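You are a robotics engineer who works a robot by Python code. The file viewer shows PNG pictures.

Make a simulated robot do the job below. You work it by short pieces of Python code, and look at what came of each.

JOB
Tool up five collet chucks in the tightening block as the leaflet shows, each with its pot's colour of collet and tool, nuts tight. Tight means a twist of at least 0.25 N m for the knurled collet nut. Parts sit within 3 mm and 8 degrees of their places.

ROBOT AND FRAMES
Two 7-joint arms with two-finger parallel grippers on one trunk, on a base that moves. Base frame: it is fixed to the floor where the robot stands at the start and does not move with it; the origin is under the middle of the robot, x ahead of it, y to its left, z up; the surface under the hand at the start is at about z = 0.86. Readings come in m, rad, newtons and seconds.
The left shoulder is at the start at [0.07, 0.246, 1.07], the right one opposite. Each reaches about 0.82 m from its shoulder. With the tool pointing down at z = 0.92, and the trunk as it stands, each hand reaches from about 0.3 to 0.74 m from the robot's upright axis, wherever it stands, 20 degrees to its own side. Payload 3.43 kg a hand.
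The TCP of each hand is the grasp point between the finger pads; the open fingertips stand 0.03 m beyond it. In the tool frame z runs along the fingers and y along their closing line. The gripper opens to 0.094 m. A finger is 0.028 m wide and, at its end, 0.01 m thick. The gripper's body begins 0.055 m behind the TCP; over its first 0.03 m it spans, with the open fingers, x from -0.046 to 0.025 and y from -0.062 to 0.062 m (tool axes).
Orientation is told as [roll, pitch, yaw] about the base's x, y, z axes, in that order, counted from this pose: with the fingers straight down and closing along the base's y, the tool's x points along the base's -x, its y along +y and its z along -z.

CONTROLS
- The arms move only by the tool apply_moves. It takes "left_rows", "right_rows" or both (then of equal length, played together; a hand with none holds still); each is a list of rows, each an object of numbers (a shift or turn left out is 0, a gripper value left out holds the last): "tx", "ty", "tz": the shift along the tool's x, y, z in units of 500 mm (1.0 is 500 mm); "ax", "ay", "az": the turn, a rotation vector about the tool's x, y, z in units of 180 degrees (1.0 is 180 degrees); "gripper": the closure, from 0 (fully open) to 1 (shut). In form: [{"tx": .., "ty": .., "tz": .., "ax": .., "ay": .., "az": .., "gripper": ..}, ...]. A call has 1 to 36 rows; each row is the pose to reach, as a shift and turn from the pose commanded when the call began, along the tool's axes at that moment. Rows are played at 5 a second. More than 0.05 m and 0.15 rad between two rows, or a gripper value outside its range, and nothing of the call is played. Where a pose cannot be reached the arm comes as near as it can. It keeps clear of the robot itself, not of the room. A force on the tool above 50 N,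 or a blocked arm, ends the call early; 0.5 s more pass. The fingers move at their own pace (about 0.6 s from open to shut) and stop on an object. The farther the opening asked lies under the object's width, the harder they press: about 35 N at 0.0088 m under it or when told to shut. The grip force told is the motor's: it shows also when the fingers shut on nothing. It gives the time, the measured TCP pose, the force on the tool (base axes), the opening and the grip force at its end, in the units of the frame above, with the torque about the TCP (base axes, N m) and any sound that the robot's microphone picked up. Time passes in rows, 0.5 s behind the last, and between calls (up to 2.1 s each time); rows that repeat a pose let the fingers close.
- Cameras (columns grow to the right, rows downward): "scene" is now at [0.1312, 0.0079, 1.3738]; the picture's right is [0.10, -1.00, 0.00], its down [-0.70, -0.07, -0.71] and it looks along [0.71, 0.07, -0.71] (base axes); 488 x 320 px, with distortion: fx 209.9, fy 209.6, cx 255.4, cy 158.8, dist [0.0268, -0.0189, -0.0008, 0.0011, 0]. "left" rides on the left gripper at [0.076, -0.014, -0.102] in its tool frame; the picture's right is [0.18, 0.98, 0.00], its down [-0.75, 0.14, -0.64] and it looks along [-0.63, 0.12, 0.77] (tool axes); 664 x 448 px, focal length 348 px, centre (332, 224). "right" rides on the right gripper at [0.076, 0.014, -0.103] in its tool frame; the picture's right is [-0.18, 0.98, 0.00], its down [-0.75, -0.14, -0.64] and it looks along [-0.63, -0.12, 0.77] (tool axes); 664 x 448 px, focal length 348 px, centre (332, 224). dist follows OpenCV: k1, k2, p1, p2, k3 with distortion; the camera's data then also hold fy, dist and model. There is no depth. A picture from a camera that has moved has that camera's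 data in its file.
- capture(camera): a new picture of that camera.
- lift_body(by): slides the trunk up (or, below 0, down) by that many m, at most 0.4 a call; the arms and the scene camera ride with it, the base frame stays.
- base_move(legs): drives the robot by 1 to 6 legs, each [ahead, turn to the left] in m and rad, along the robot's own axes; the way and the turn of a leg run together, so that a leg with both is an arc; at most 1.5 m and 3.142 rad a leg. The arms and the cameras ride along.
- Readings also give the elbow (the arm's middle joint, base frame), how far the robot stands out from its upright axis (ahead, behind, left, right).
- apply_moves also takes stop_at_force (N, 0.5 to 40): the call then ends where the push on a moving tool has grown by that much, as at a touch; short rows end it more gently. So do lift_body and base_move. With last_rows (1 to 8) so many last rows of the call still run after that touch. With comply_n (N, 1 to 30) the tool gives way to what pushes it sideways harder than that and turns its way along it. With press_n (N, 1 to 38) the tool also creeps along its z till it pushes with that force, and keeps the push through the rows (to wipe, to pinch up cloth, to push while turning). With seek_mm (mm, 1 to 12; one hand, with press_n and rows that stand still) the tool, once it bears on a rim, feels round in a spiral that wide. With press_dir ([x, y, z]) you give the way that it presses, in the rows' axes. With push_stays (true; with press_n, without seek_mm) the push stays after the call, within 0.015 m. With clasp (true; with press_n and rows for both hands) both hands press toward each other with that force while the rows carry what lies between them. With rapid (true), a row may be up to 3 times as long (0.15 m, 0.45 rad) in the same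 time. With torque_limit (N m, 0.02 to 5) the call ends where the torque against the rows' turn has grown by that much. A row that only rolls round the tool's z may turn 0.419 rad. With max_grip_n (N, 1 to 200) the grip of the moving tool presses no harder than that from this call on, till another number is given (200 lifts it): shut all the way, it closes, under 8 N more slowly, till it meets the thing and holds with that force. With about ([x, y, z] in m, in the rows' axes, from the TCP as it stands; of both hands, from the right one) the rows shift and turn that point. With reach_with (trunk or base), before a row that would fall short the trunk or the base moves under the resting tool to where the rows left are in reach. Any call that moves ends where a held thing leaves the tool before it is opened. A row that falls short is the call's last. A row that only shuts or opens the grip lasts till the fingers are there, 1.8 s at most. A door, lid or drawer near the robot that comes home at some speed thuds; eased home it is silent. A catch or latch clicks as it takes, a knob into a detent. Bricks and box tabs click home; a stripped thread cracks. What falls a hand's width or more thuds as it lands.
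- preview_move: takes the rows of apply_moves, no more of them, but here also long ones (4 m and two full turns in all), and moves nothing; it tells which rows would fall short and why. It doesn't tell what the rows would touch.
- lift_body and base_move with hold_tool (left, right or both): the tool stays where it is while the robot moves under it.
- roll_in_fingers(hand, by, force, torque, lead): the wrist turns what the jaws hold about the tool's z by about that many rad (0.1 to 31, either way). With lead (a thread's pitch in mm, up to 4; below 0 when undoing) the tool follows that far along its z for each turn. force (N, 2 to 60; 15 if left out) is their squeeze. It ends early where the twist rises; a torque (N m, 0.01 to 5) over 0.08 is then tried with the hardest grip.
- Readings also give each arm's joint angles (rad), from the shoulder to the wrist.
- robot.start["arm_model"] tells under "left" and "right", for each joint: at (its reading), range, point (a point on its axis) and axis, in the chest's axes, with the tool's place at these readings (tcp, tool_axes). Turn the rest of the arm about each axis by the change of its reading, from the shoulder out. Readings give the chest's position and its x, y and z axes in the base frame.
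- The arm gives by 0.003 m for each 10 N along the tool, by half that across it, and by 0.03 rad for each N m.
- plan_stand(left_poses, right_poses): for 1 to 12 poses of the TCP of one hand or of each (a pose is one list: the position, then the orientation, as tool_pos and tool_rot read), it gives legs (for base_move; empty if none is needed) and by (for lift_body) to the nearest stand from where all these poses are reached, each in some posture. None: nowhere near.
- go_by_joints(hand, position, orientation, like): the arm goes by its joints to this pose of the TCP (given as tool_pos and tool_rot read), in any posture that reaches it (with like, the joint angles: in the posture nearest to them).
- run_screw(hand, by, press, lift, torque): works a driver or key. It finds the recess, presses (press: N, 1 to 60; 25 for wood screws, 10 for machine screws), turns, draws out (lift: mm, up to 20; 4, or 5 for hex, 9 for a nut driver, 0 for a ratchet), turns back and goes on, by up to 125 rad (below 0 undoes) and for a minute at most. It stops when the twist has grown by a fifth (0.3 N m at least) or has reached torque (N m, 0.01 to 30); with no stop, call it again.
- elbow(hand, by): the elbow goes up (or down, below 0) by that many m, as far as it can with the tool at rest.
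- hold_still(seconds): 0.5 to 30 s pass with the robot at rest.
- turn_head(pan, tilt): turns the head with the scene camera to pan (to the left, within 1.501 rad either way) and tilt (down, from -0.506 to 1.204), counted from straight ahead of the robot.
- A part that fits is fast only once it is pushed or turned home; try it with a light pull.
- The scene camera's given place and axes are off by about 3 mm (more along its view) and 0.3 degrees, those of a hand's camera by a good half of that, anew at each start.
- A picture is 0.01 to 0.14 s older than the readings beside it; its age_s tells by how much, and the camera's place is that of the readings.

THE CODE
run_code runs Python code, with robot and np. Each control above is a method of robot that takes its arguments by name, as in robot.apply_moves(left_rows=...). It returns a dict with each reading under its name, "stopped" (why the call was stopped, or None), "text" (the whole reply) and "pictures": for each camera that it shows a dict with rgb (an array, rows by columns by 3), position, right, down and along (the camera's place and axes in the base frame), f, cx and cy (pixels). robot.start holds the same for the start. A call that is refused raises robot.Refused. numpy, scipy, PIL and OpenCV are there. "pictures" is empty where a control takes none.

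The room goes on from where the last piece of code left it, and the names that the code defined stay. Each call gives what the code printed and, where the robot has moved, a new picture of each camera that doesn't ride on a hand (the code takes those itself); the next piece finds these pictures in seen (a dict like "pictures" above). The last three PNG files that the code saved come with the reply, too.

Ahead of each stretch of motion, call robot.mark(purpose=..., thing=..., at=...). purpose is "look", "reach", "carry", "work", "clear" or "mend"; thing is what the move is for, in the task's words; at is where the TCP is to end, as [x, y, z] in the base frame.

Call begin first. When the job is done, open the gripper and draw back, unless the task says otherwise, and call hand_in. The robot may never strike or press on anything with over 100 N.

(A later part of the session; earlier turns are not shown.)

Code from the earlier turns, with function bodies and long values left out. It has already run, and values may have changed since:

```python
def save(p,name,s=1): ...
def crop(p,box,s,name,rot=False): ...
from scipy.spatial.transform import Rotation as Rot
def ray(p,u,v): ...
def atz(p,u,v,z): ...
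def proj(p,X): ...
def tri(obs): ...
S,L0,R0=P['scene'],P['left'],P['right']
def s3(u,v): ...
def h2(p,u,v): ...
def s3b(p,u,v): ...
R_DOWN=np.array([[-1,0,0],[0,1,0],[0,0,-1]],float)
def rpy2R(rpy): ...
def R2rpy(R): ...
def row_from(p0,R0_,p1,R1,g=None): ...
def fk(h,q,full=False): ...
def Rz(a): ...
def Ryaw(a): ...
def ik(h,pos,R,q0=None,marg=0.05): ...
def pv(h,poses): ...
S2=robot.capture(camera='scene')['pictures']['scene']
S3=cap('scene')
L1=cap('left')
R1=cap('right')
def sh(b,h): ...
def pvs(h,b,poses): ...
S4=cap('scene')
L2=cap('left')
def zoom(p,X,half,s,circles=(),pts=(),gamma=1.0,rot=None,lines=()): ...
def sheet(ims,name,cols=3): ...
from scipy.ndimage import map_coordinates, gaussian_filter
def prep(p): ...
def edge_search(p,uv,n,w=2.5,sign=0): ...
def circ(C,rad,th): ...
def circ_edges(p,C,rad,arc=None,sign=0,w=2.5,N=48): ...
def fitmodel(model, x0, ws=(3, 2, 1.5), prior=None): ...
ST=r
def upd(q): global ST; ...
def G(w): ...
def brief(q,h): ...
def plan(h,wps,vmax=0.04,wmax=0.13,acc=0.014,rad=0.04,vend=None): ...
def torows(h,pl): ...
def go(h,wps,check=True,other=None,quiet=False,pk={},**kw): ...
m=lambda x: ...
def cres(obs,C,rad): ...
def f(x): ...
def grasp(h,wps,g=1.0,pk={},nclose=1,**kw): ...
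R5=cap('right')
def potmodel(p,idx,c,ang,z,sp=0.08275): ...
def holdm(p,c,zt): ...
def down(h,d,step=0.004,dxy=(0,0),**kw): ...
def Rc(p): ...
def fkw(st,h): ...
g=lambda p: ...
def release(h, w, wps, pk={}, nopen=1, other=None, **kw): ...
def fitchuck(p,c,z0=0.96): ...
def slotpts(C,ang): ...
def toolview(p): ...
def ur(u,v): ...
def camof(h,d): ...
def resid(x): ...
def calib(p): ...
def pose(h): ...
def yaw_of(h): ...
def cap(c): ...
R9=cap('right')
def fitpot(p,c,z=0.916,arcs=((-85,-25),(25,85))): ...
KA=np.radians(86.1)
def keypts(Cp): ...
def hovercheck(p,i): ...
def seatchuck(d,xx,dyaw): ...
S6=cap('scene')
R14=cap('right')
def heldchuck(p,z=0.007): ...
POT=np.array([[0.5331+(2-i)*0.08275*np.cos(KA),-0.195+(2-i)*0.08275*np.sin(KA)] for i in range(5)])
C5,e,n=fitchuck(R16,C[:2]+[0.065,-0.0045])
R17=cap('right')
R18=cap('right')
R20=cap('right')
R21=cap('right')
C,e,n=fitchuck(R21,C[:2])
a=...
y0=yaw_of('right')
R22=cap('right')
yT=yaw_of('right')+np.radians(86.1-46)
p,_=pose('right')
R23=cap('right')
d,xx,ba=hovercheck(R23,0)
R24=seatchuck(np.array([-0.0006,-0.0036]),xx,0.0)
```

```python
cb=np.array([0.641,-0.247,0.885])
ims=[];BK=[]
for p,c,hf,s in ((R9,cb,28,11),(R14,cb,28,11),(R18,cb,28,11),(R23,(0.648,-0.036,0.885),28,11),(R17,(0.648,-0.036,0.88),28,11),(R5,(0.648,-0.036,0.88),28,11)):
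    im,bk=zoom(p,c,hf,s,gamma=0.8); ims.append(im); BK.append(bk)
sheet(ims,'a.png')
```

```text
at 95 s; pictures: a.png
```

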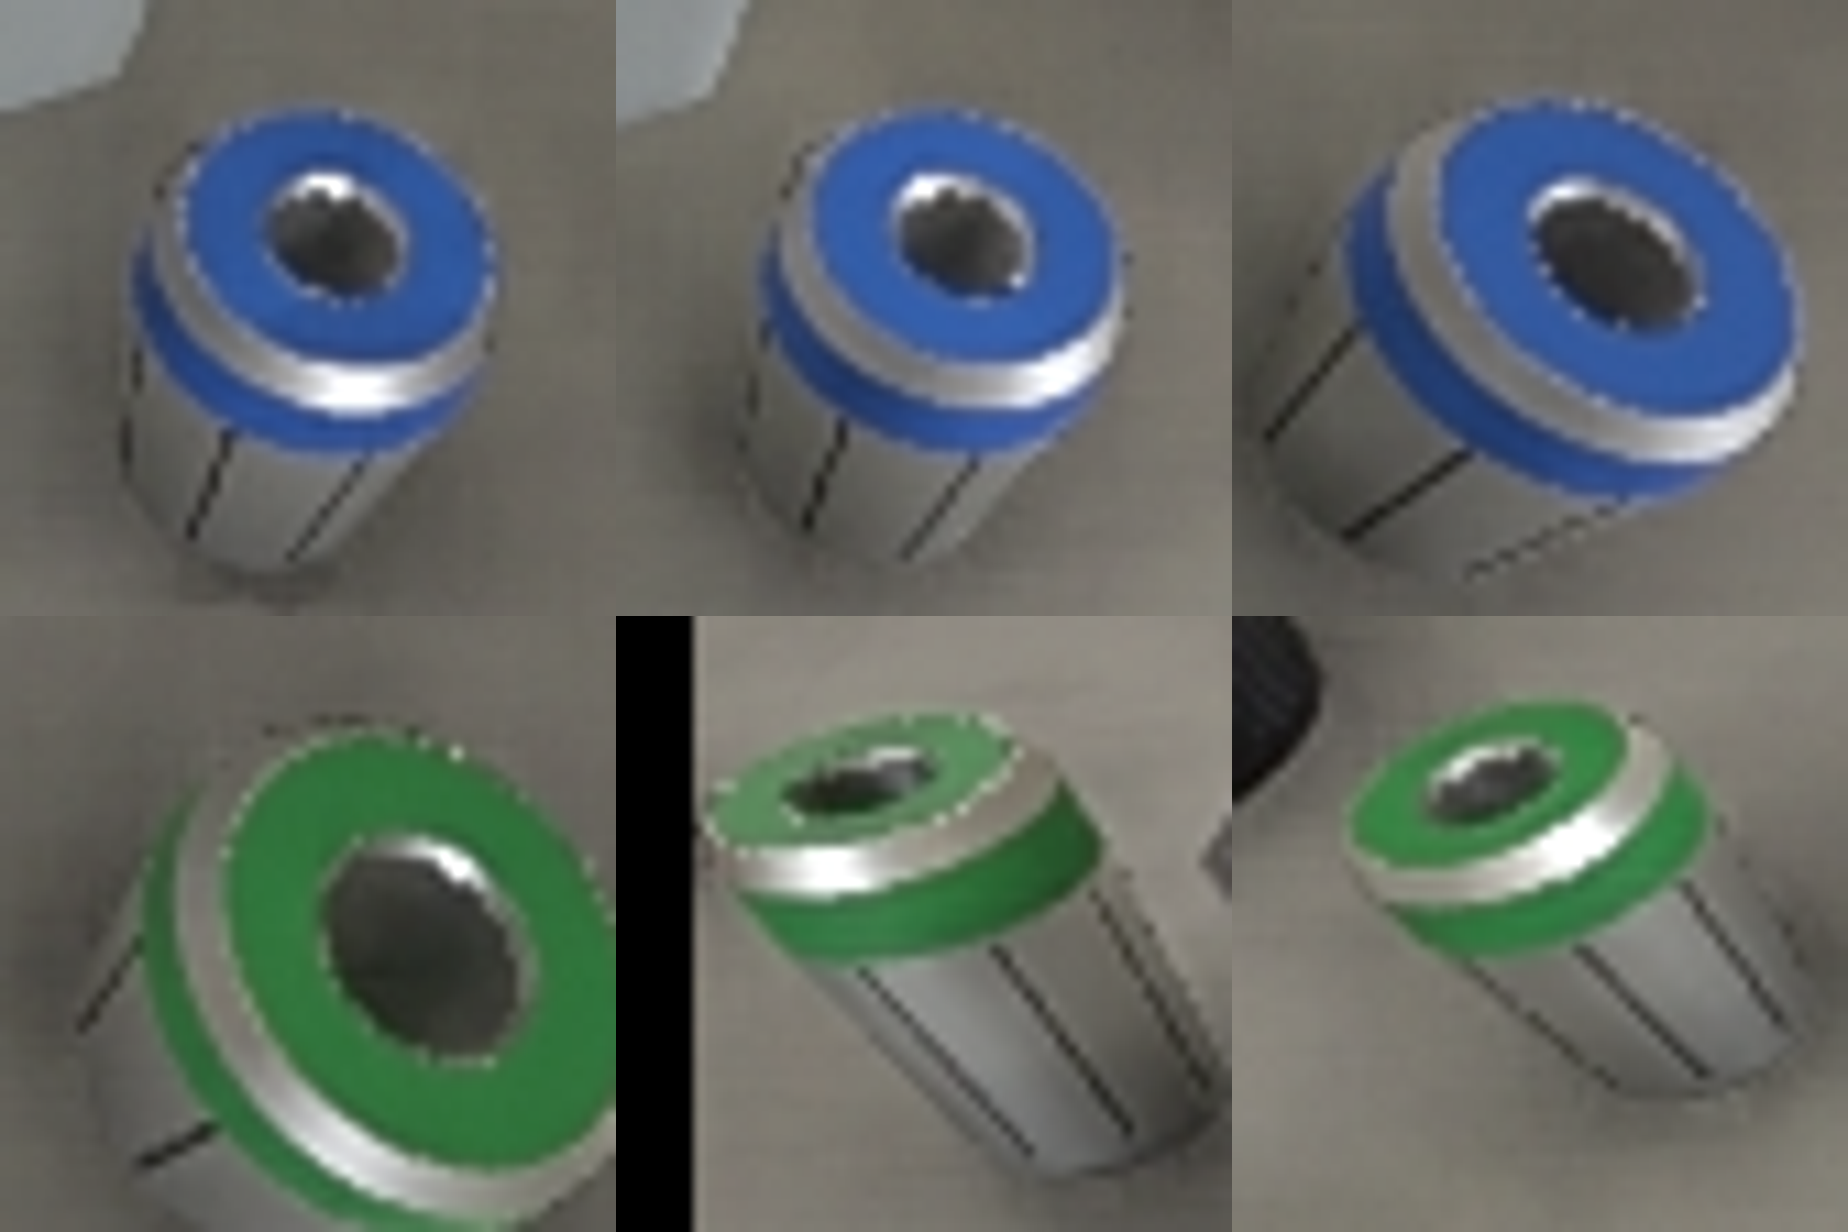

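```python
def edge_search(p,uv,n,w=2.5,sign=0):
    g=prep(p); t=np.arange(-w,w+1e-6,0.25)
    q=uv[:,None,:]+t[None,:,None]*n[:,None,:]
    def smp(q): return np.stack([map_coordinates(g[k],[q[...,1],q[...,0]],order=1,mode='nearest') for k in range(3)],-1)
    d=smp(q+0.6*n[:,None,:])-smp(q-0.6*n[:,None,:])
    if np.ndim(sign)==1: m=np.clip(d@(np.array(sign)/np.linalg.norm(sign)),0,None)
    else: m=np.linalg.norm(d,axis=-1) if sign==0 else np.clip(sign*d.sum(-1)/1.73,0,None)
    mw=m*np.exp(-0.25*(t/w)**2)
    k=np.clip(mw.argmax(1),1,len(t)-2); i=np.arange(len(uv))
    w3=np.stack([m[i,np.clip(k+j,0,len(t)-1)] for j in range(-3,4)],1); w3=np.clip(w3-0.6*w3.max(1,keepdims=True),0,None)+1e-9
    off=t[k]+0.25*(w3*np.arange(-3,4)).sum(1)/w3.sum(1)
    ok=(m[i,k]>0.025)&(k>1)&(k<len(t)-2)&(uv[:,0]>2)&(uv[:,1]>2)&(uv[:,0]<g.shape[2]-3)&(uv[:,1]<g.shape[1]-3)
    return uv+off[:,None]*n,ok
COL=dict(blue=np.array([-0.7,-0.1,0.8]),green=np.array([-0.6,0.8,-0.2]),red=np.array([0.8,-0.4,-0.4]),yellow=np.array([0.55,0.25,-0.8]),white=np.array([1.,1,1]))
ob=[BK[0](335,236),BK[1](965-616,236),BK[2](1617-1232,257)]; X,e=tri(ob); print('blue',X,e)
ob2=[BK[3](428,950-616),BK[4](860-616,780-616),BK[5](1492-1232,783-616)]; X2,e=tri(ob2); print('green',X2,e)
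for p,o,col in ((R9,ob[0],'blue'),(R14,ob[1],'blue'),(R18,ob[2],'blue'),(R23,ob2[0],'green'),(R5,ob2[2],'green'),(R17,ob2[1],'green')):
    c=atz(*o,0.894); v=COL[col]
    m=lambda x:[(p,[x[0],x[1],0.894],x[2],None,-v),(p,[x[0],x[1],0.894],x[3],None,v),(p,[x[0],x[1],0.894-x[4]],0.013,(-70,70),v),(p,[x[0],x[1],0.894-x[5]],0.013,(-70,70),-v)]
    print(col,fitmodel(m,[c[0],c[1],0.0113,0.005,0.003,0.008],ws=(2.5,2,1.5)))
print(atz(*BK[5](1680-1232,1100-616),0.86),atz(*BK[0](250,570),0.86))
```

```text
blue [ 0.6405 -0.2477  0.8952] [0.0006, 0.0003, 0.0005]
green [ 0.6524 -0.0384  0.8939] [0.0011, 0.0009, 0.0003]
blue (array([ 0.6419, -0.2469,  0.0111,  0.0055,  0.0036,  0.0098]), 0.13199229061194917, 190)
blue (array([ 0.6414, -0.248 ,  0.0111,  0.0054,  0.0036,  0.0098]), 0.08766051044143444, 190)
blue (array([ 0.6408, -0.2478,  0.0111,  0.0055,  0.0035,  0.0096]), 0.0699894274986938, 192)
green (array([ 0.6514, -0.039 ,  0.011 ,  0.0061,  0.0035,  0.0097]), 0.11659288922855715, 189)
green (array([ 0.6528, -0.0378,  0.0108,  0.0057,  0.0038,  0.0094]), 0.09689540417807639, 191)
green (array([ 0.6528, -0.0375,  0.0111,  0.0052,  0.0036,  0.0093]), 0.11974693470074271, 185)
[ 0.6443 -0.0408  0.86  ] [ 0.637  -0.2553  0.86  ]
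at 95 s; pictures: none, as the robot has not moved
```

```python
def colletm(p,C,col,ri=None,held=False):
    v=COL[col]; C=np.array(C)
    if col=='white':
        return [(p,C,0.0111,(110,250),-1),(p,C,ri or 0.005,(-90,90),1),(p,C-[0,0,0.0097],0.013,(-50,50),-1)]
    a=(-50,50) if held else (-70,70)
    o=[(p,C,0.0111,None,-v),(p,C-[0,0,0.0036],0.013,a,v),(p,C-[0,0,0.0097],0.013,a,-v)]
    if ri: o.append((p,C,ri,None,v))
    return o
def multifit(model,starts,ws=(3,2,1.5),prior=None):
    best=None
    for x0 in starts:
        try: x,e,n=fitmodel(model,x0,ws=ws,prior=prior)
        except Exception as ex: continue
        sc=e+2*(1-n/(48*len(model(x))))
        if best is None or sc<best[0]: best=(sc,x,e,n)
    return best[1:]
def fitcollet(p,c,col,z=0.894,d=0.002):
    x,e,n=multifit(lambda x:colletm(p,[x[0],x[1],z],col),[(c[0]+a,c[1]+b) for a in (-d,0,d) for b in (-d,0,d)]); return np.r_[x,z],round(e,2),n
p,_=pose('right'); c=np.array([0.641,-0.2478])
robot.mark(purpose='reach',thing='blue collet',at=[c[0],c[1],0.911])
release('right',0.05,[dict(p=(p[0],p[1],1.025),r=0.03),dict(p=(c[0],c[1],1.0),yaw=1.4,w=0.045,r=0.04),dict(p=(c[0],c[1],0.955),yaw=1.4,w=0.045)])
R25=cap('right'); crop(R25,(0,0,664,448),2,'right.png',True)
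C,e,n=fitcollet(R25,c,'blue'); print(C,e,n,pose('right')[0])
zoom(R25,C,40,10,circles=[(m[1],m[2],'red') for m in colletm(R25,C,'blue')])[0].save('a.png')
```

```text
right t 98.3 pos [0.6432, -0.2465, 0.9557] rot [-0.006, -0.002, 1.404] F [-0.3, 0.4, -0.7] T [0.0, -0.02, 0.0] w 0.0454 g 0.0 q [2.503, 1.293, 0.483, 2.353, -1.087, -1.539, 0.833] STOP: None
    ["right joints allow a turn about the tool's z of: [4.014, -3.84]"]
[ 0.6405 -0.2469  0.894 ] 0.1 142 [ 0.6425 -0.2471  0.9553]
at 98 s; pictures: scene, right.png, a.png
```

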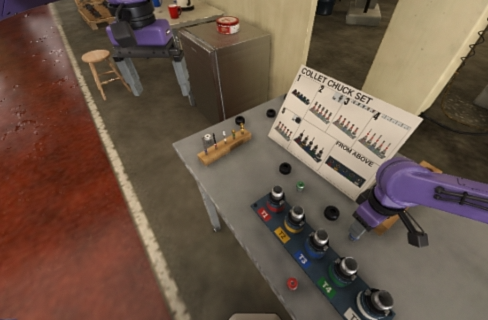

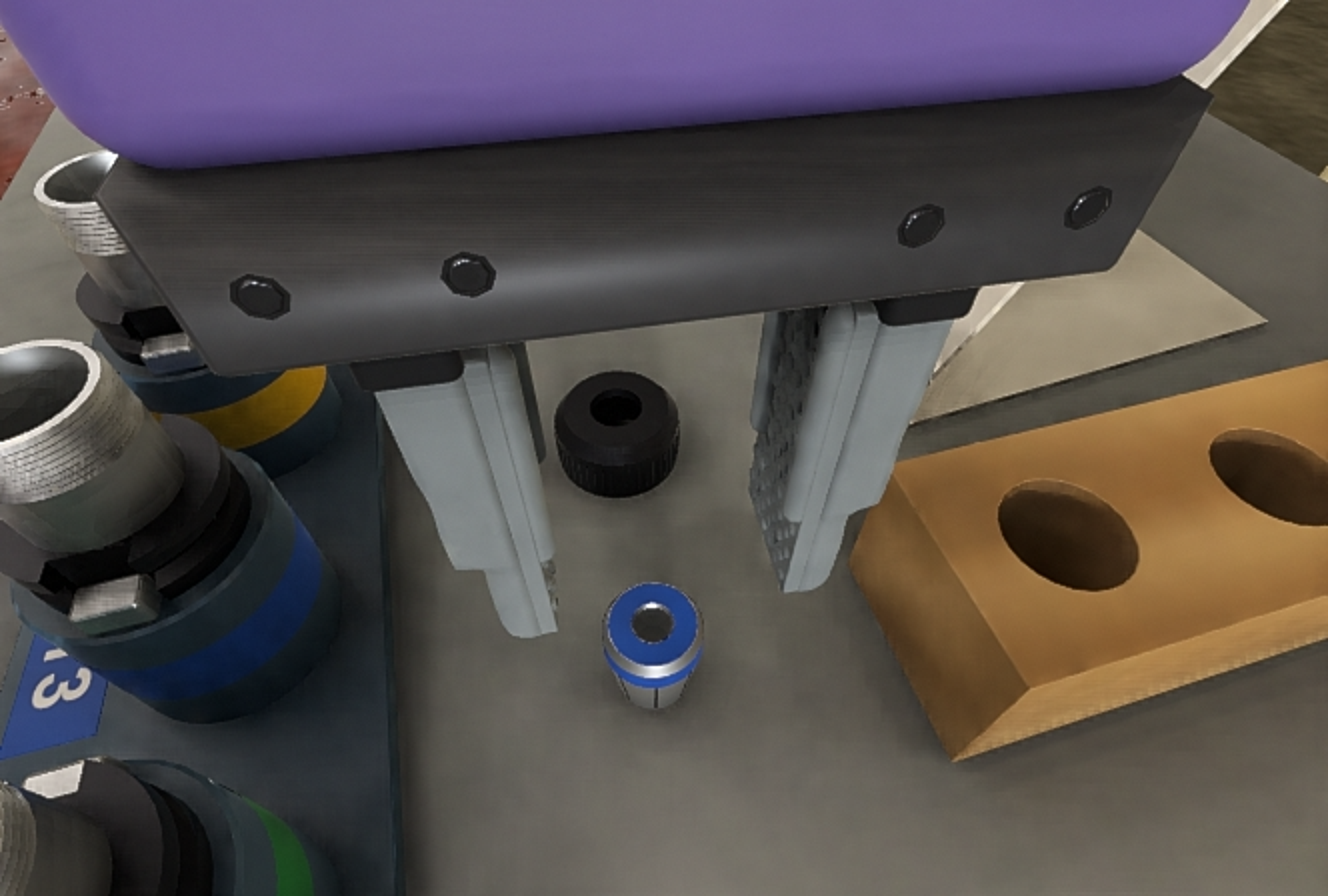

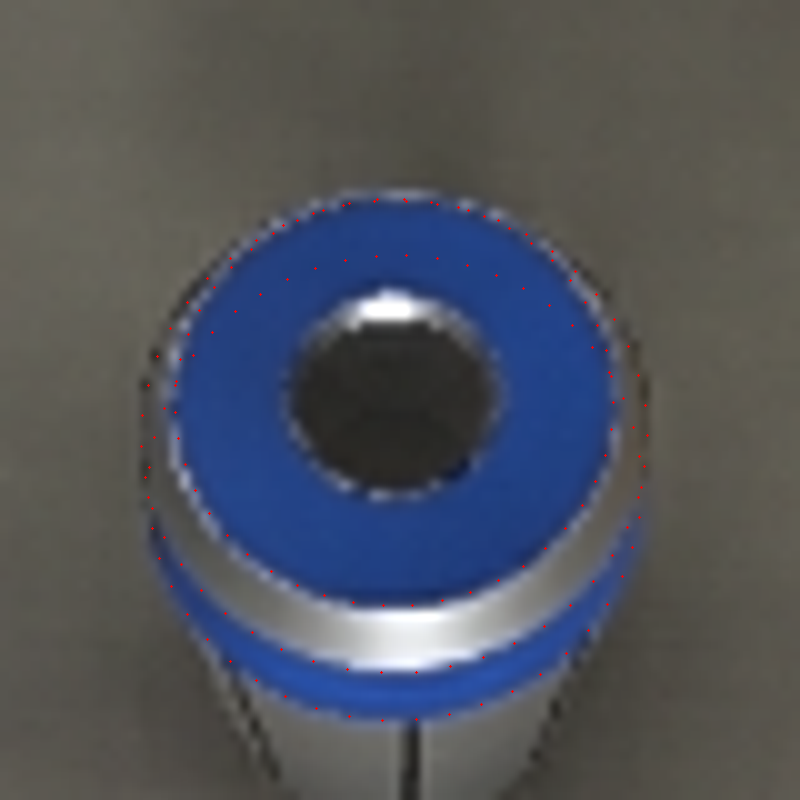

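```python
ZC=0.9638
POT=np.array([[0.5327+(2-i)*0.08275*np.cos(KA),-0.1958+(2-i)*0.08275*np.sin(KA)] for i in range(5)])
def heldcollet(p,col,z=0.017):
    tp,tR=p['fp'],p['fR']
    x,e,n=multifit(lambda x:colletm(p,x,col,held=True),[tp+tR@[a,0,z+b] for a in (-0.002,0,0.002) for b in (-0.002,0.002)])
    return x,tR.T@(x-tp),round(e,2),n
def fitseated(p,c,z=ZC,top=((-70,70),)):
    def m(x): return [(p,[x[0],x[1],z],0.0130,a,1) for a in top]+[(p,[x[0],x[1],z-0.0292],0.0161,(-60,60),-1)]
    x,e,n=multifit(m,[(c[0]+a,c[1]+b) for a in (-0.002,0,0.002) for b in (-0.002,0,0.002)]); return np.r_[x,z],round(e,2),n
def colletcheck(p,i,col):
    X,tl,e,n=heldcollet(p,col); Cc,e2,n2=fitseated(p,POT[i]); print('collet',X,tl,e,n,'chuck',Cc,e2,n2,'shift',(Cc-X)[:2])
    zoom(p,Cc+[0,0,0.01],70,7,circles=[(m[1],m[2],'red') for m in colletm(p,X,col)]+[(Cc,0.013,'lime'),(Cc-[0,0,0.0292],0.0161,'lime')],gamma=0.7)[0].save('a.png')
    return (Cc-X)[:2],X
y0=yaw_of('right')
grasp('right',[dict(p=(C[0],C[1],0.935),yaw=y0,w=0.042,r=0.015),dict(p=(C[0],C[1],0.911),yaw=y0,w=0.038)],pk=dict(vmax=0.02))
R26=cap('right'); print(heldcollet(R26,'blue'))
robot.mark(purpose='carry',thing='blue collet into the chuck in T3',at=[POT[2][0],POT[2][1],0.992])
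p,_=pose('right')
go('right',[dict(p=(p[0],p[1],1.035),r=0.04),dict(p=(POT[2][0],POT[2][1],1.035),r=0.012),dict(p=(POT[2][0],POT[2][1],1.023))],pk=dict(vmax=0.035,acc=0.012))
R27=cap('right'); crop(R27,(0,0,664,448),2,'right.png',True)
d,X=colletcheck(R27,2,'blue')
```

```text
right t 100.5 pos [0.6411, -0.2469, 0.9116] rot [-0.006, -0.002, 1.402] F [-0.3, 0.4, -0.1] T [-0.01, 0.03, -0.02] w 0.025 g 35.2 q [2.368, 1.237, 0.463, 2.33, -1.244, -1.377, 0.815] STOP: None
    ["right joints allow a turn about the tool's z of: [2.269, -3.84]"]
(array([ 0.6404, -0.2468,  0.8937]), array([-0.0006,  0.0001,  0.018 ]), 0.07, 138)
right t 103.0 pos [0.5338, -0.1977, 1.0217] rot [0.006, 0.0, 1.399] F [0.2, 1.1, -1.6] T [0.0, -0.02, 0.02] w 0.025 g 34.8 q [2.534, 0.873, 0.766, 2.435, -0.77, -1.386, 1.084] STOP: None
    ["right joints allow a turn about the tool's z of: [2.443, -5.061]"]
collet [ 0.5333 -0.1967  1.0044] [-0.0007  0.0001  0.0181] 0.09 138 chuck [ 0.5326 -0.195   0.9638] 0.09 83 shift [-0.0007  0.0017]
at 103 s; pictures: scene, right.png, a.png
```

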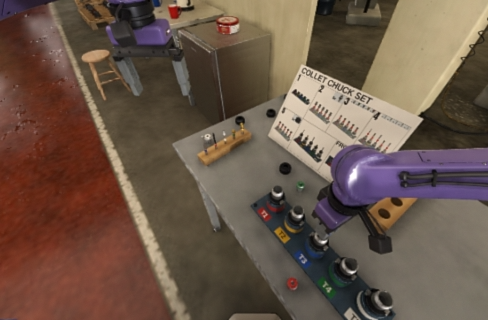

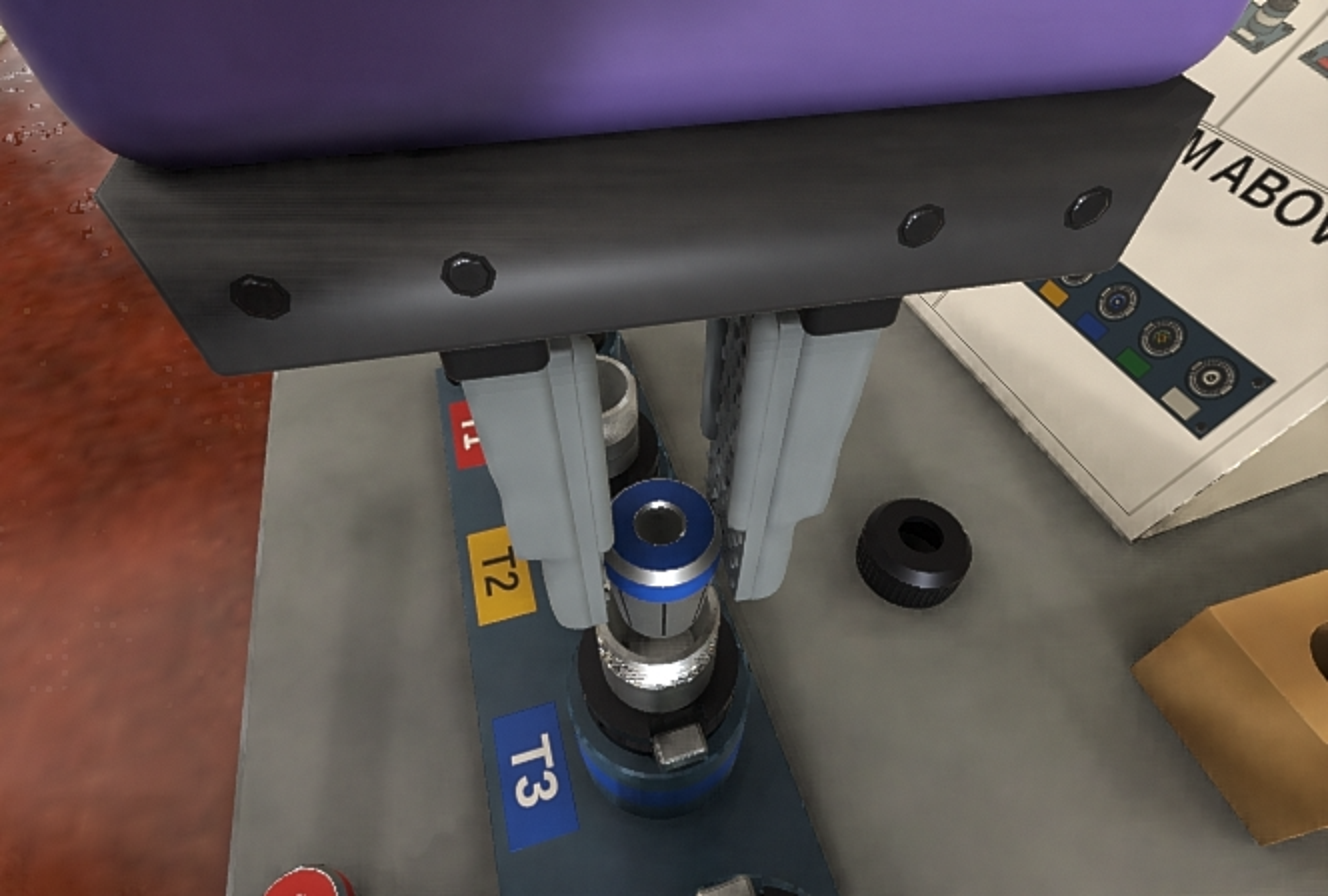

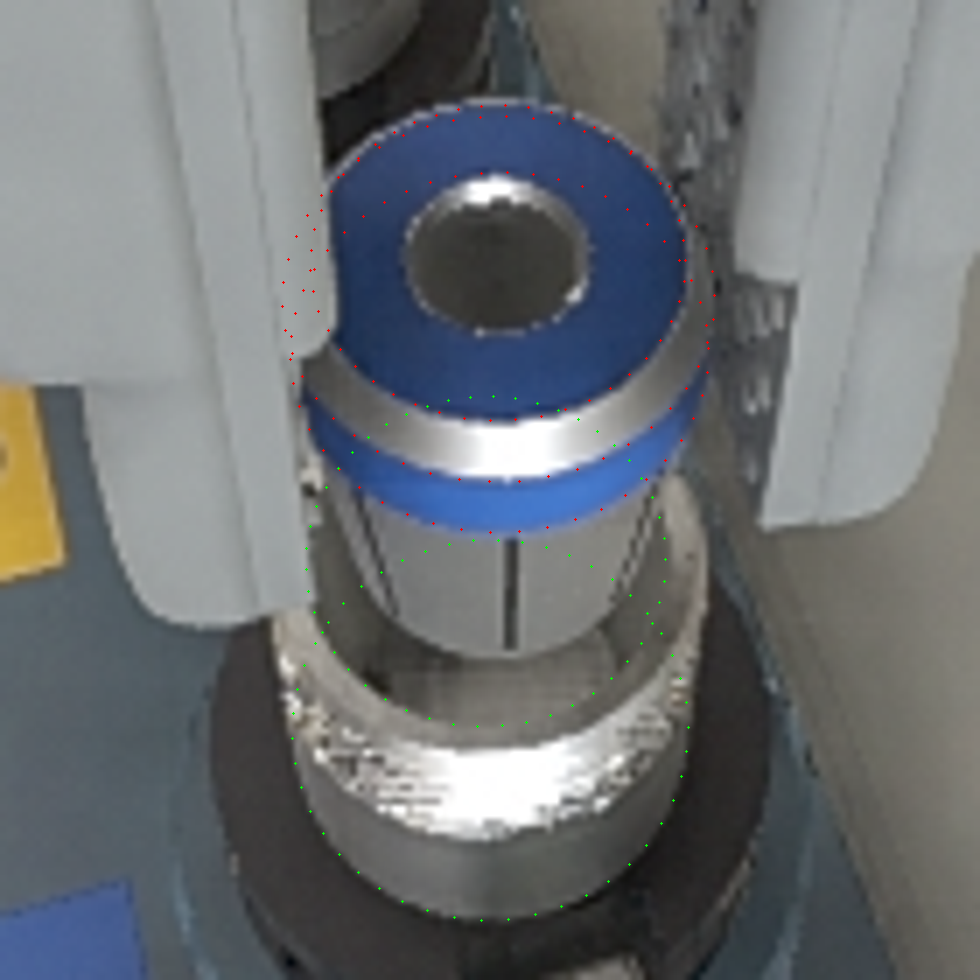

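```python
down('right',0.034,step=0.004,dxy=d,stop_at_force=4)
R28=cap('right'); crop(R28,(230,60,430,260),5,'right.png',True); print(heldcollet(R28,'blue'))
```

```text
right t 105.6 pos [0.534, -0.1949, 0.9948] rot [0.005, 0.0, 1.401] F [0.3, 0.0, 0.8] T [0.03, -0.03, 0.04] w 0.025 g 34.7 q [2.468, 0.834, 0.731, 2.435, -0.885, -1.297, 1.093] STOP: stopped in row 9 (right hand): the force on the tool changed by as much as was asked; the commanded pose now lies on the row's line, as far along as the tool got
    ["right joints allow a turn about the tool's z of: [2.967, -4.363]", "stopped in row 9 (right hand): the force on the tool changed by as much as was asked; the commanded pose now lies on the row's line, as far along as the tool got"]
(array([ 0.5331, -0.1942,  0.9757]), array([-0.0009,  0.    ,  0.0184]), 0.09, 138)
at 106 s; pictures: scene, right.png
```

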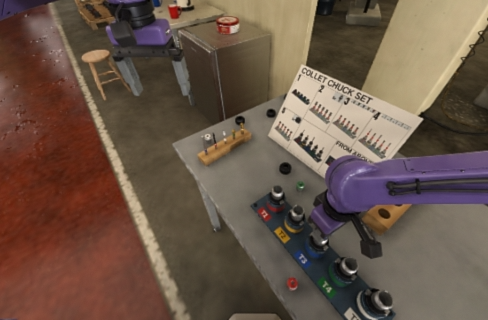

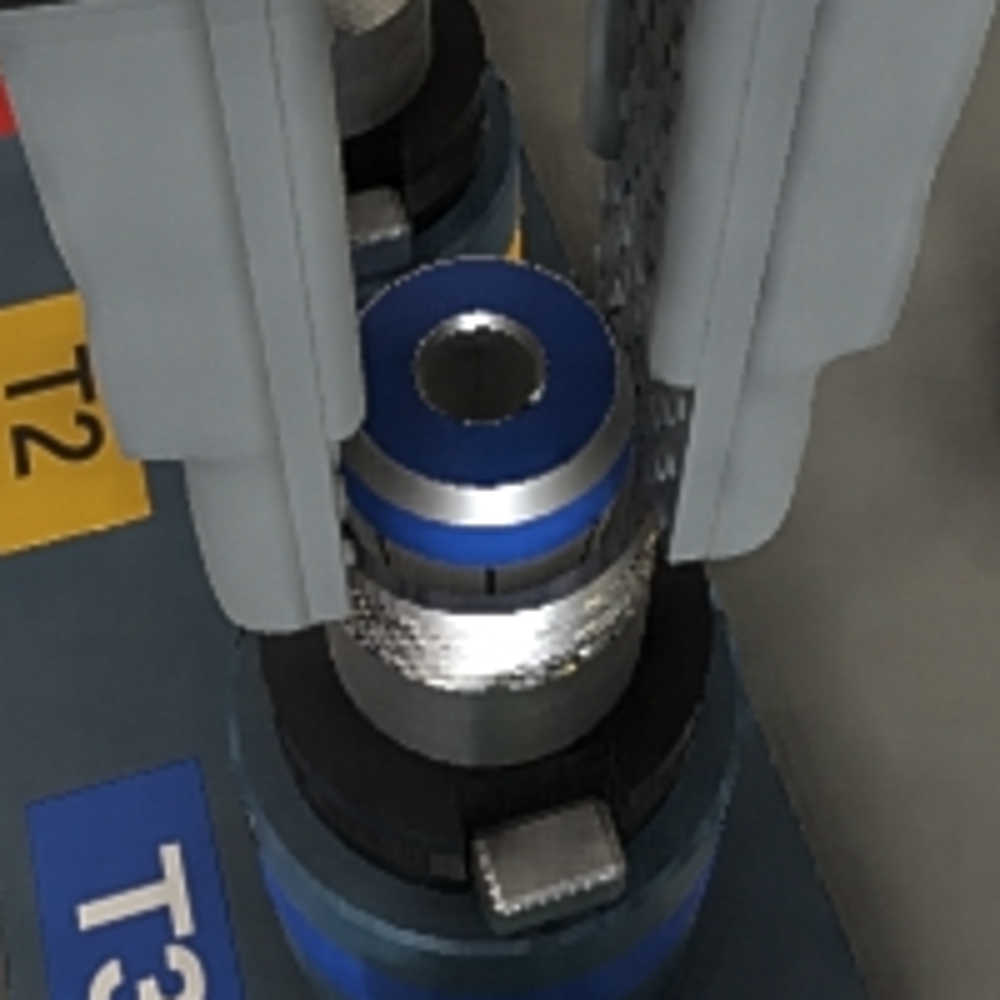

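```python
for n,obs in dict(A=[s3(516,408),s3b(S3,477,436),s3b(S4,214,506),s3b(S6,720,359),(L1,*ur(479,560)),(L2,*ur(57,640))],
                  B=[s3(591,347),s3b(S3,542,368),s3b(S6,814,338),(L1,*ur(589,434)),(R1,*ur(57,415))],
                  C=[s3(597,290),s3b(S3,542,306)],
                  D=[s3b(S3,723,463),s3b(S4,461,564),(L2,*ur(431,855)),(R23,*ur(1010,603))],
                  E=[(R1,*ur(572,516)),(R5,*ur(331,416)),(R25,*ur(617,434)),(R27,*ur(914,552))]).items():
    print(n,tri(obs),[atz(*o,0.872)[:2] for o in obs])
print('white',atz(L1,*ur(395,800),0.894),atz(L0,*h2(L0,993,146)[1:],0.894))
print('red',atz(R9,*ur(299,704),0.894))
print('free at base height',[atz(*s3b(S2,u,v),0.21)[:2] for u,v in [(500,955),(740,955),(820,850),(900,745),(950,720),(960,690),(1020,630)]])
print('leaflet',atz(L1,*ur(678,563),0.86),atz(R23,*ur(1103,355),0.86),tri([s3(641,146),s3b(S3,578,184),s3b(S4,307,240),s3b(S6,906,191)]))
print('leg',atz(*s3b(S3,568,825),0),atz(*s3b(S6,650,693),0),atz(*s3b(S4,400,888),0))
```

```text
A (array([0.7256, 0.3844, 0.8728]), [0.0006, 0.001, 0.001, 0.0019, 0.0017, 0.001]) [array([0.7267, 0.3857]), array([0.727 , 0.3861]), array([0.7271, 0.3867]), array([0.7239, 0.3846]), array([0.7269, 0.3832]), array([0.7261, 0.384 ])]
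B (array([0.8735, 0.3325, 0.8695]), [0.0011, 0.002, 0.0023, 0.0012, 0.003]) [array([0.8714, 0.3321]), array([0.8697, 0.3331]), array([0.8678, 0.329 ]), array([0.8709, 0.3306]), array([0.8739, 0.3293])]
C (array([1.0218, 0.3666, 0.8776]), [0.0003, 0.0003]) [array([1.032 , 0.3703]), array([1.0303, 0.3704])]
D (array([0.6794, 0.0559, 0.8688]), [0.0011, 0.0025, 0.0007, 0.0026]) [array([0.6778, 0.056 ]), array([0.6769, 0.0566]), array([0.6797, 0.0544]), array([0.677, 0.051])]
E (array([ 0.6562, -0.1657,  0.8739]), [0.0005, 0.0005, 0.0003, 0.0005]) [array([ 0.6581, -0.1659]), array([ 0.6571, -0.1645]), array([ 0.6564, -0.1645]), array([ 0.6576, -0.1644])]
white [0.5482 0.366  0.894 ] [0.5467 0.3662 0.894 ]
red [ 0.4179 -0.2142  0.894 ]
free at base height [array([0.4957, 0.0913]), array([ 0.2305, -0.1431]), array([ 0.2264, -0.3292]), array([ 0.2214, -0.5581]), array([ 0.1771, -0.6589]), array([ 0.1925, -0.7237]), array([ 0.1652, -0.9226])]
leaflet [0.7601 0.2289 0.86  ] [0.7601 0.2326 0.86  ] (array([0.9047, 0.229 , 1.1264]), [0.0025, 0.0004, 0.0003, 0.0023])
leg [0.4553 0.4146 0.    ] [0.4627 0.4016 0.    ] [0.4602 0.4155 0.    ]
at 106 s; pictures: none, as the robot has not moved
```

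```python
p,_=pose('right')
robot.mark(purpose='clear',thing='blue collet',at=[0.50,-0.13,1.09])
release('right',0.045,[dict(p=(p[0],p[1],1.04),r=0.025),dict(p=(0.505,-0.135,1.09),yaw=1.4)],pk=dict(vmax=0.035))
print(ST['text'])
S7=cap('scene'); zoom(S7,np.r_[POT[2],0.96],60,8)[0].save('a.png')
R29=cap('right'); crop(R29,(0,0,664,448),2,'right.png',True)
```

```text
right t 107.9 pos [0.5054, -0.1356, 1.089] rot [-0.003, 0.004, 1.4] F [-0.1, 0.1, -0.1] T [0.02, -0.06, 0.02] w 0.045 g 0.1 q [2.564, 0.616, 0.944, 2.201, -0.468, -1.45, 1.073] STOP: None
    ["right joints allow a turn about the tool's z of: [2.443, -5.236]"]
clock: 107.9
left_tool_pos: [0.3973, 0.2087, 1.2509]
left_tool_rot: [-0.004, 0.004, 0.859]
left_wrist_force: [0.4, -0.4, 0.0]
left_torque: [0.02, 0.03, 0.01]
left_width: 0.0937
left_grasp_force: 0.1
left_joint angles: [2.663, 0.202, 0.414, 1.204, 0.255, -1.892, 0.911]
left_elbow: [0.1172, 0.0248, 1.4188]
right_tool_pos: [0.5054, -0.1356, 1.089]
right_tool_rot: [-0.003, 0.004, 1.4]
right_wrist_force: [-0.1, 0.1, -0.1]
right_torque: [0.02, -0.06, 0.02]
right_width: 0.045
right_grasp_force: 0.1
right_joint angles: [2.564, 0.616, 0.944, 2.201, -0.468, -1.45, 1.073]
right_elbow: [0.6331, -0.4288, 1.3745]
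right joints allow a turn about the tool's z of: [2.443, -5.236]
trunk travel left (down, up): [-0.757, 0.083]
robot x, y, heading: [0.1985, -0.337, 0.852]
stands out: [0.609, 0.272, 0.362, 0.469]
chest position: [0.1906, -0.338, 1.1773]
chest axes: [[0.6557, 0.755, -0.0002], [-0.755, 0.6557, -0.0002], [0.0, 0.0002, 1.0]]
head pan, tilt: [-0.002, 0.85]
at 108 s; pictures: scene, a.png, right.png
```

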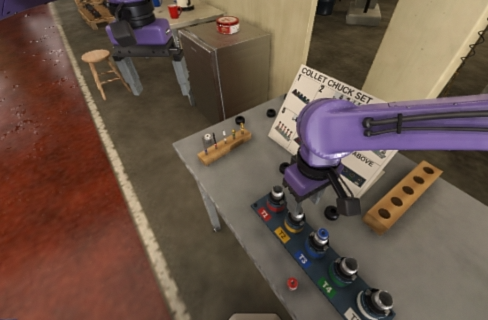

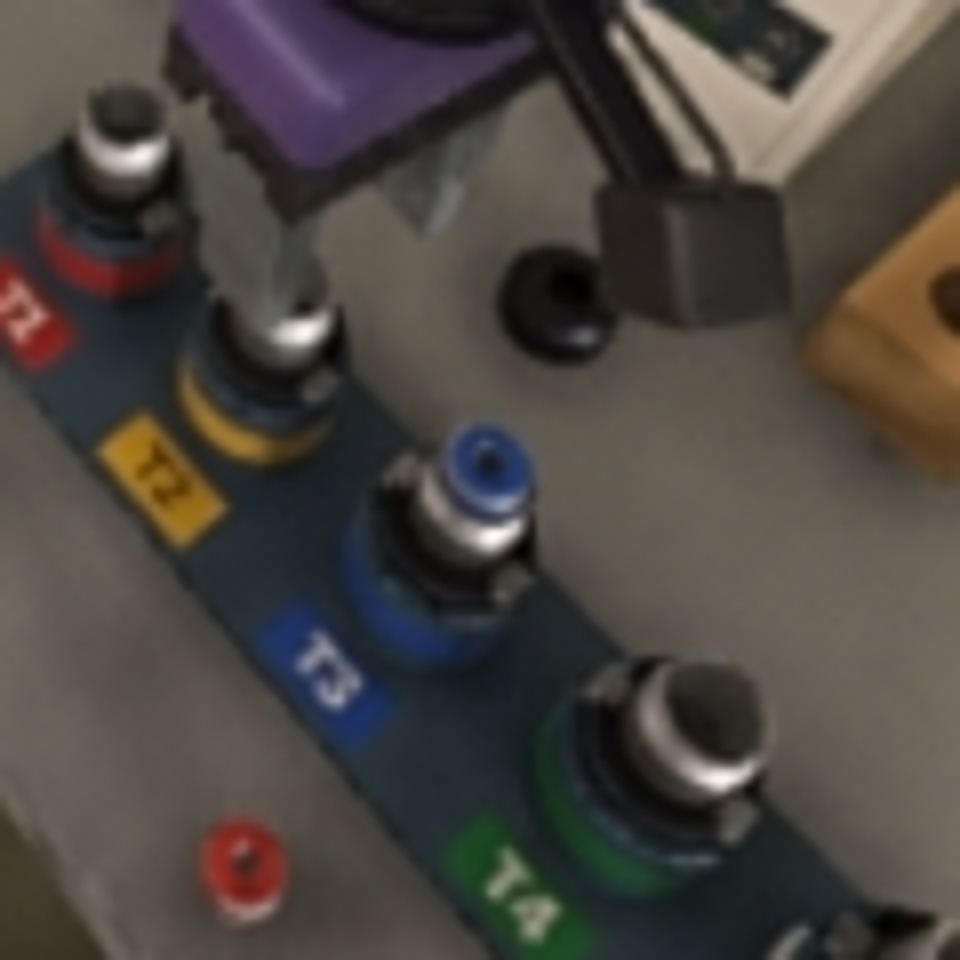

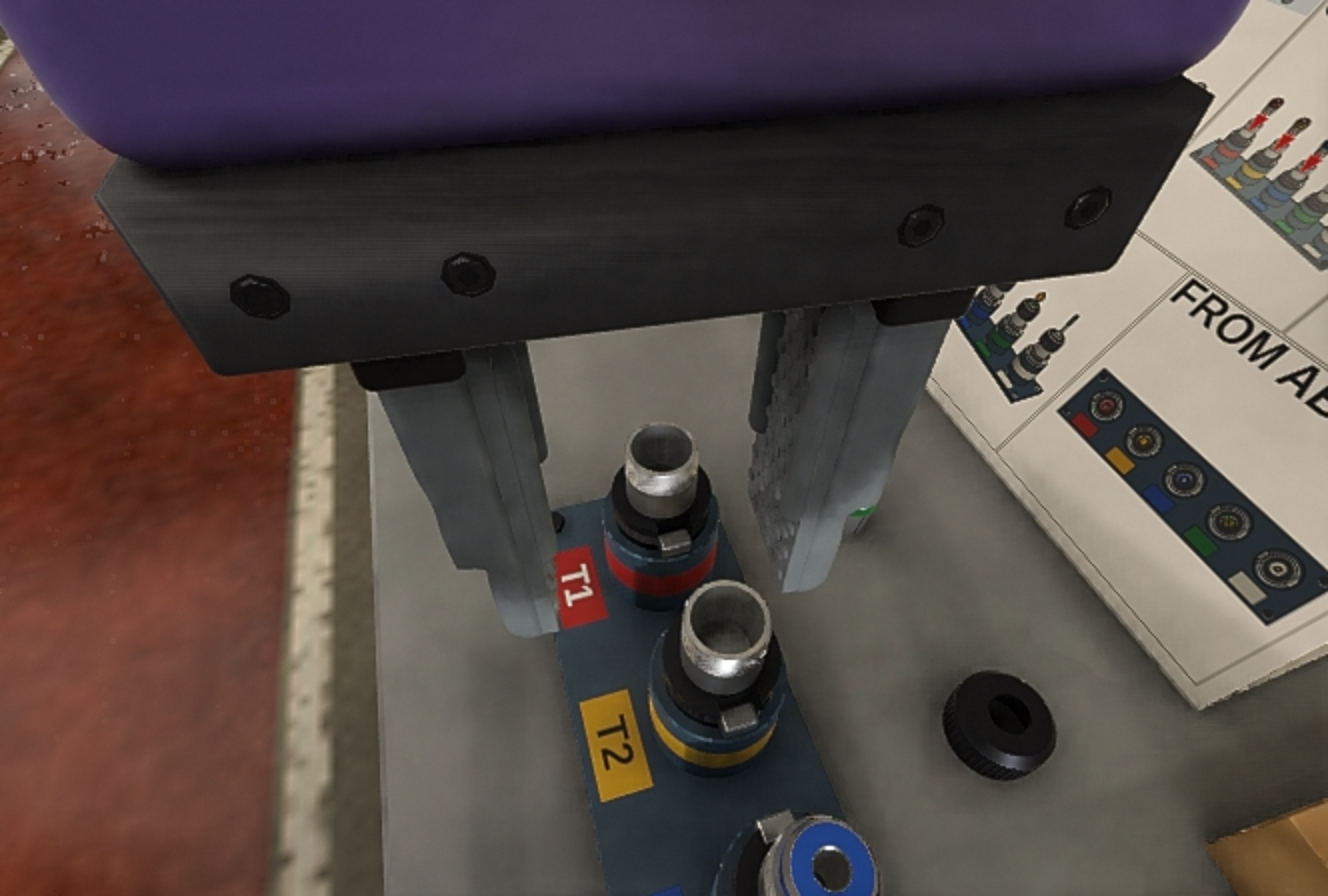

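```python
Cc_=np.array(ST['chest axes']).T; c0=np.array(ST['chest position'])*[1,1,0]
p0,Rr=pose('right')
Rs=Cc_@Rot.from_euler('x',np.pi/2).as_matrix()@R_DOWN
print(Cc_.T@Rs[:,2])
W=lambda v:c0+Cc_@np.array(v)
for xx_ in (-0.05,-0.15):
  for y in [-0.24,-0.2,-0.17,-0.14,-0.11,-0.08]:
    rows=[row_from(p0,Rr,W((0.35,-0.35,1.0)),Cc_@R_DOWN),row_from(p0,Rr,W((0.15,-0.35,0.82)),Rs),row_from(p0,Rr,W((xx_,-0.3,0.85)),Rs),row_from(p0,Rr,W((xx_,y,0.85)),Rs)]
    print(xx_,y,robot.preview_move(right_rows=rows)['text'][:150])
```

```text
[ 0.      1.     -0.0001]
-0.05 -0.24 every row is in reach
-0.05 -0.2 every row is in reach
-0.05 -0.17 every row is in reach
-0.05 -0.14 right hand would fall short: row 4 (row 4: the arm would meet the robot's body; short by 0.012 m and 0.0 rad; no clear posture reaches the last pose f
-0.05 -0.11 right hand would fall short: row 4 (row 4: the arm would meet the robot's body; short by 0.041 m and 0.0 rad; no clear posture reaches the last pose f
-0.05 -0.08 right hand would fall short: row 4 (row 4: the arm would meet the robot's body; short by 0.072 m and 0.0 rad; no clear posture reaches the last pose f
-0.15 -0.24 every row is in reach
-0.15 -0.2 every row is in reach
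-0.15 -0.17 every row is in reach
-0.15 -0.14 right hand would fall short: row 4 (row 4: the arm would meet the robot's body; short by 0.01 m and 0.0 rad; no clear posture reaches the last pose fr
-0.15 -0.11 right hand would fall short: row 4 (row 4: the arm would meet the robot's body; short by 0.041 m and 0.0 rad; no clear posture reaches the last pose f
-0.15 -0.08 right hand would fall short: row 4 (row 4: the arm would meet the robot's body; short by 0.071 m and 0.0 rad; no clear posture reaches the last pose f
at 108 s; pictures: scene
```

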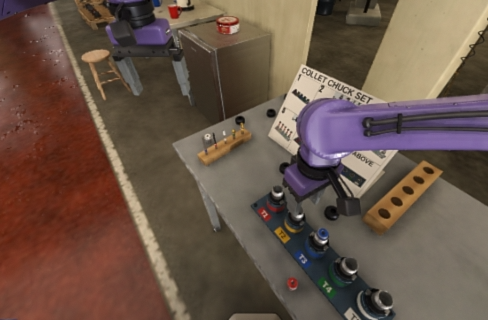

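```python
robot.mark(purpose='reach',thing='red, green and yellow collets',at=[0.39,-0.23,1.09])
q=upd(robot.base_move(legs=[[0,0.66],[0.449,0],[0,-2.385]])); print(q['text'])
S8=cap('scene'); save(S8,'scene.png',3)
R30=cap('right'); crop(R30,(0,0,664,448),2,'right.png',True)
L4=cap('left'); crop(L4,(0,0,664,448),2,'left.png',True)
```

```text
clock: 118.2
left_tool_pos: [0.731, -0.1867, 1.2506]
left_tool_rot: [-0.004, 0.004, -0.885]
left_wrist_force: [-0.4, -0.6, 0.0]
left_torque: [0.0, 0.01, -0.04]
left_width: 0.0937
left_grasp_force: 0.0
left_joint angles: [2.663, 0.201, 0.412, 1.204, 0.257, -1.892, 0.909]
left_elbow: [0.5954, 0.1175, 1.4187]
right_tool_pos: [0.3733, -0.2342, 1.0893]
right_tool_rot: [-0.002, 0.001, -0.343]
right_wrist_force: [0.5, 0.3, 0.0]
right_torque: [0.03, -0.01, 0.03]
right_width: 0.045
right_grasp_force: 0.1
right_joint angles: [2.567, 0.616, 0.944, 2.199, -0.466, -1.449, 1.07]
right_elbow: [0.0606, -0.3074, 1.3762]
trunk travel left (down, up): [-0.756, 0.084]
robot x, y, heading: [0.2285, 0.1071, -0.887]
stands out: [0.609, 0.272, 0.362, 0.469]
chest position: [0.2275, 0.1112, 1.1757]
chest axes: [[0.6315, -0.7754, 0.0002], [0.7754, 0.6315, 0.0001], [-0.0002, 0.0001, 1.0]]
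head pan, tilt: [-0.002, 0.85]
at 118 s; pictures: scene, scene.png, right.png, left.png
```

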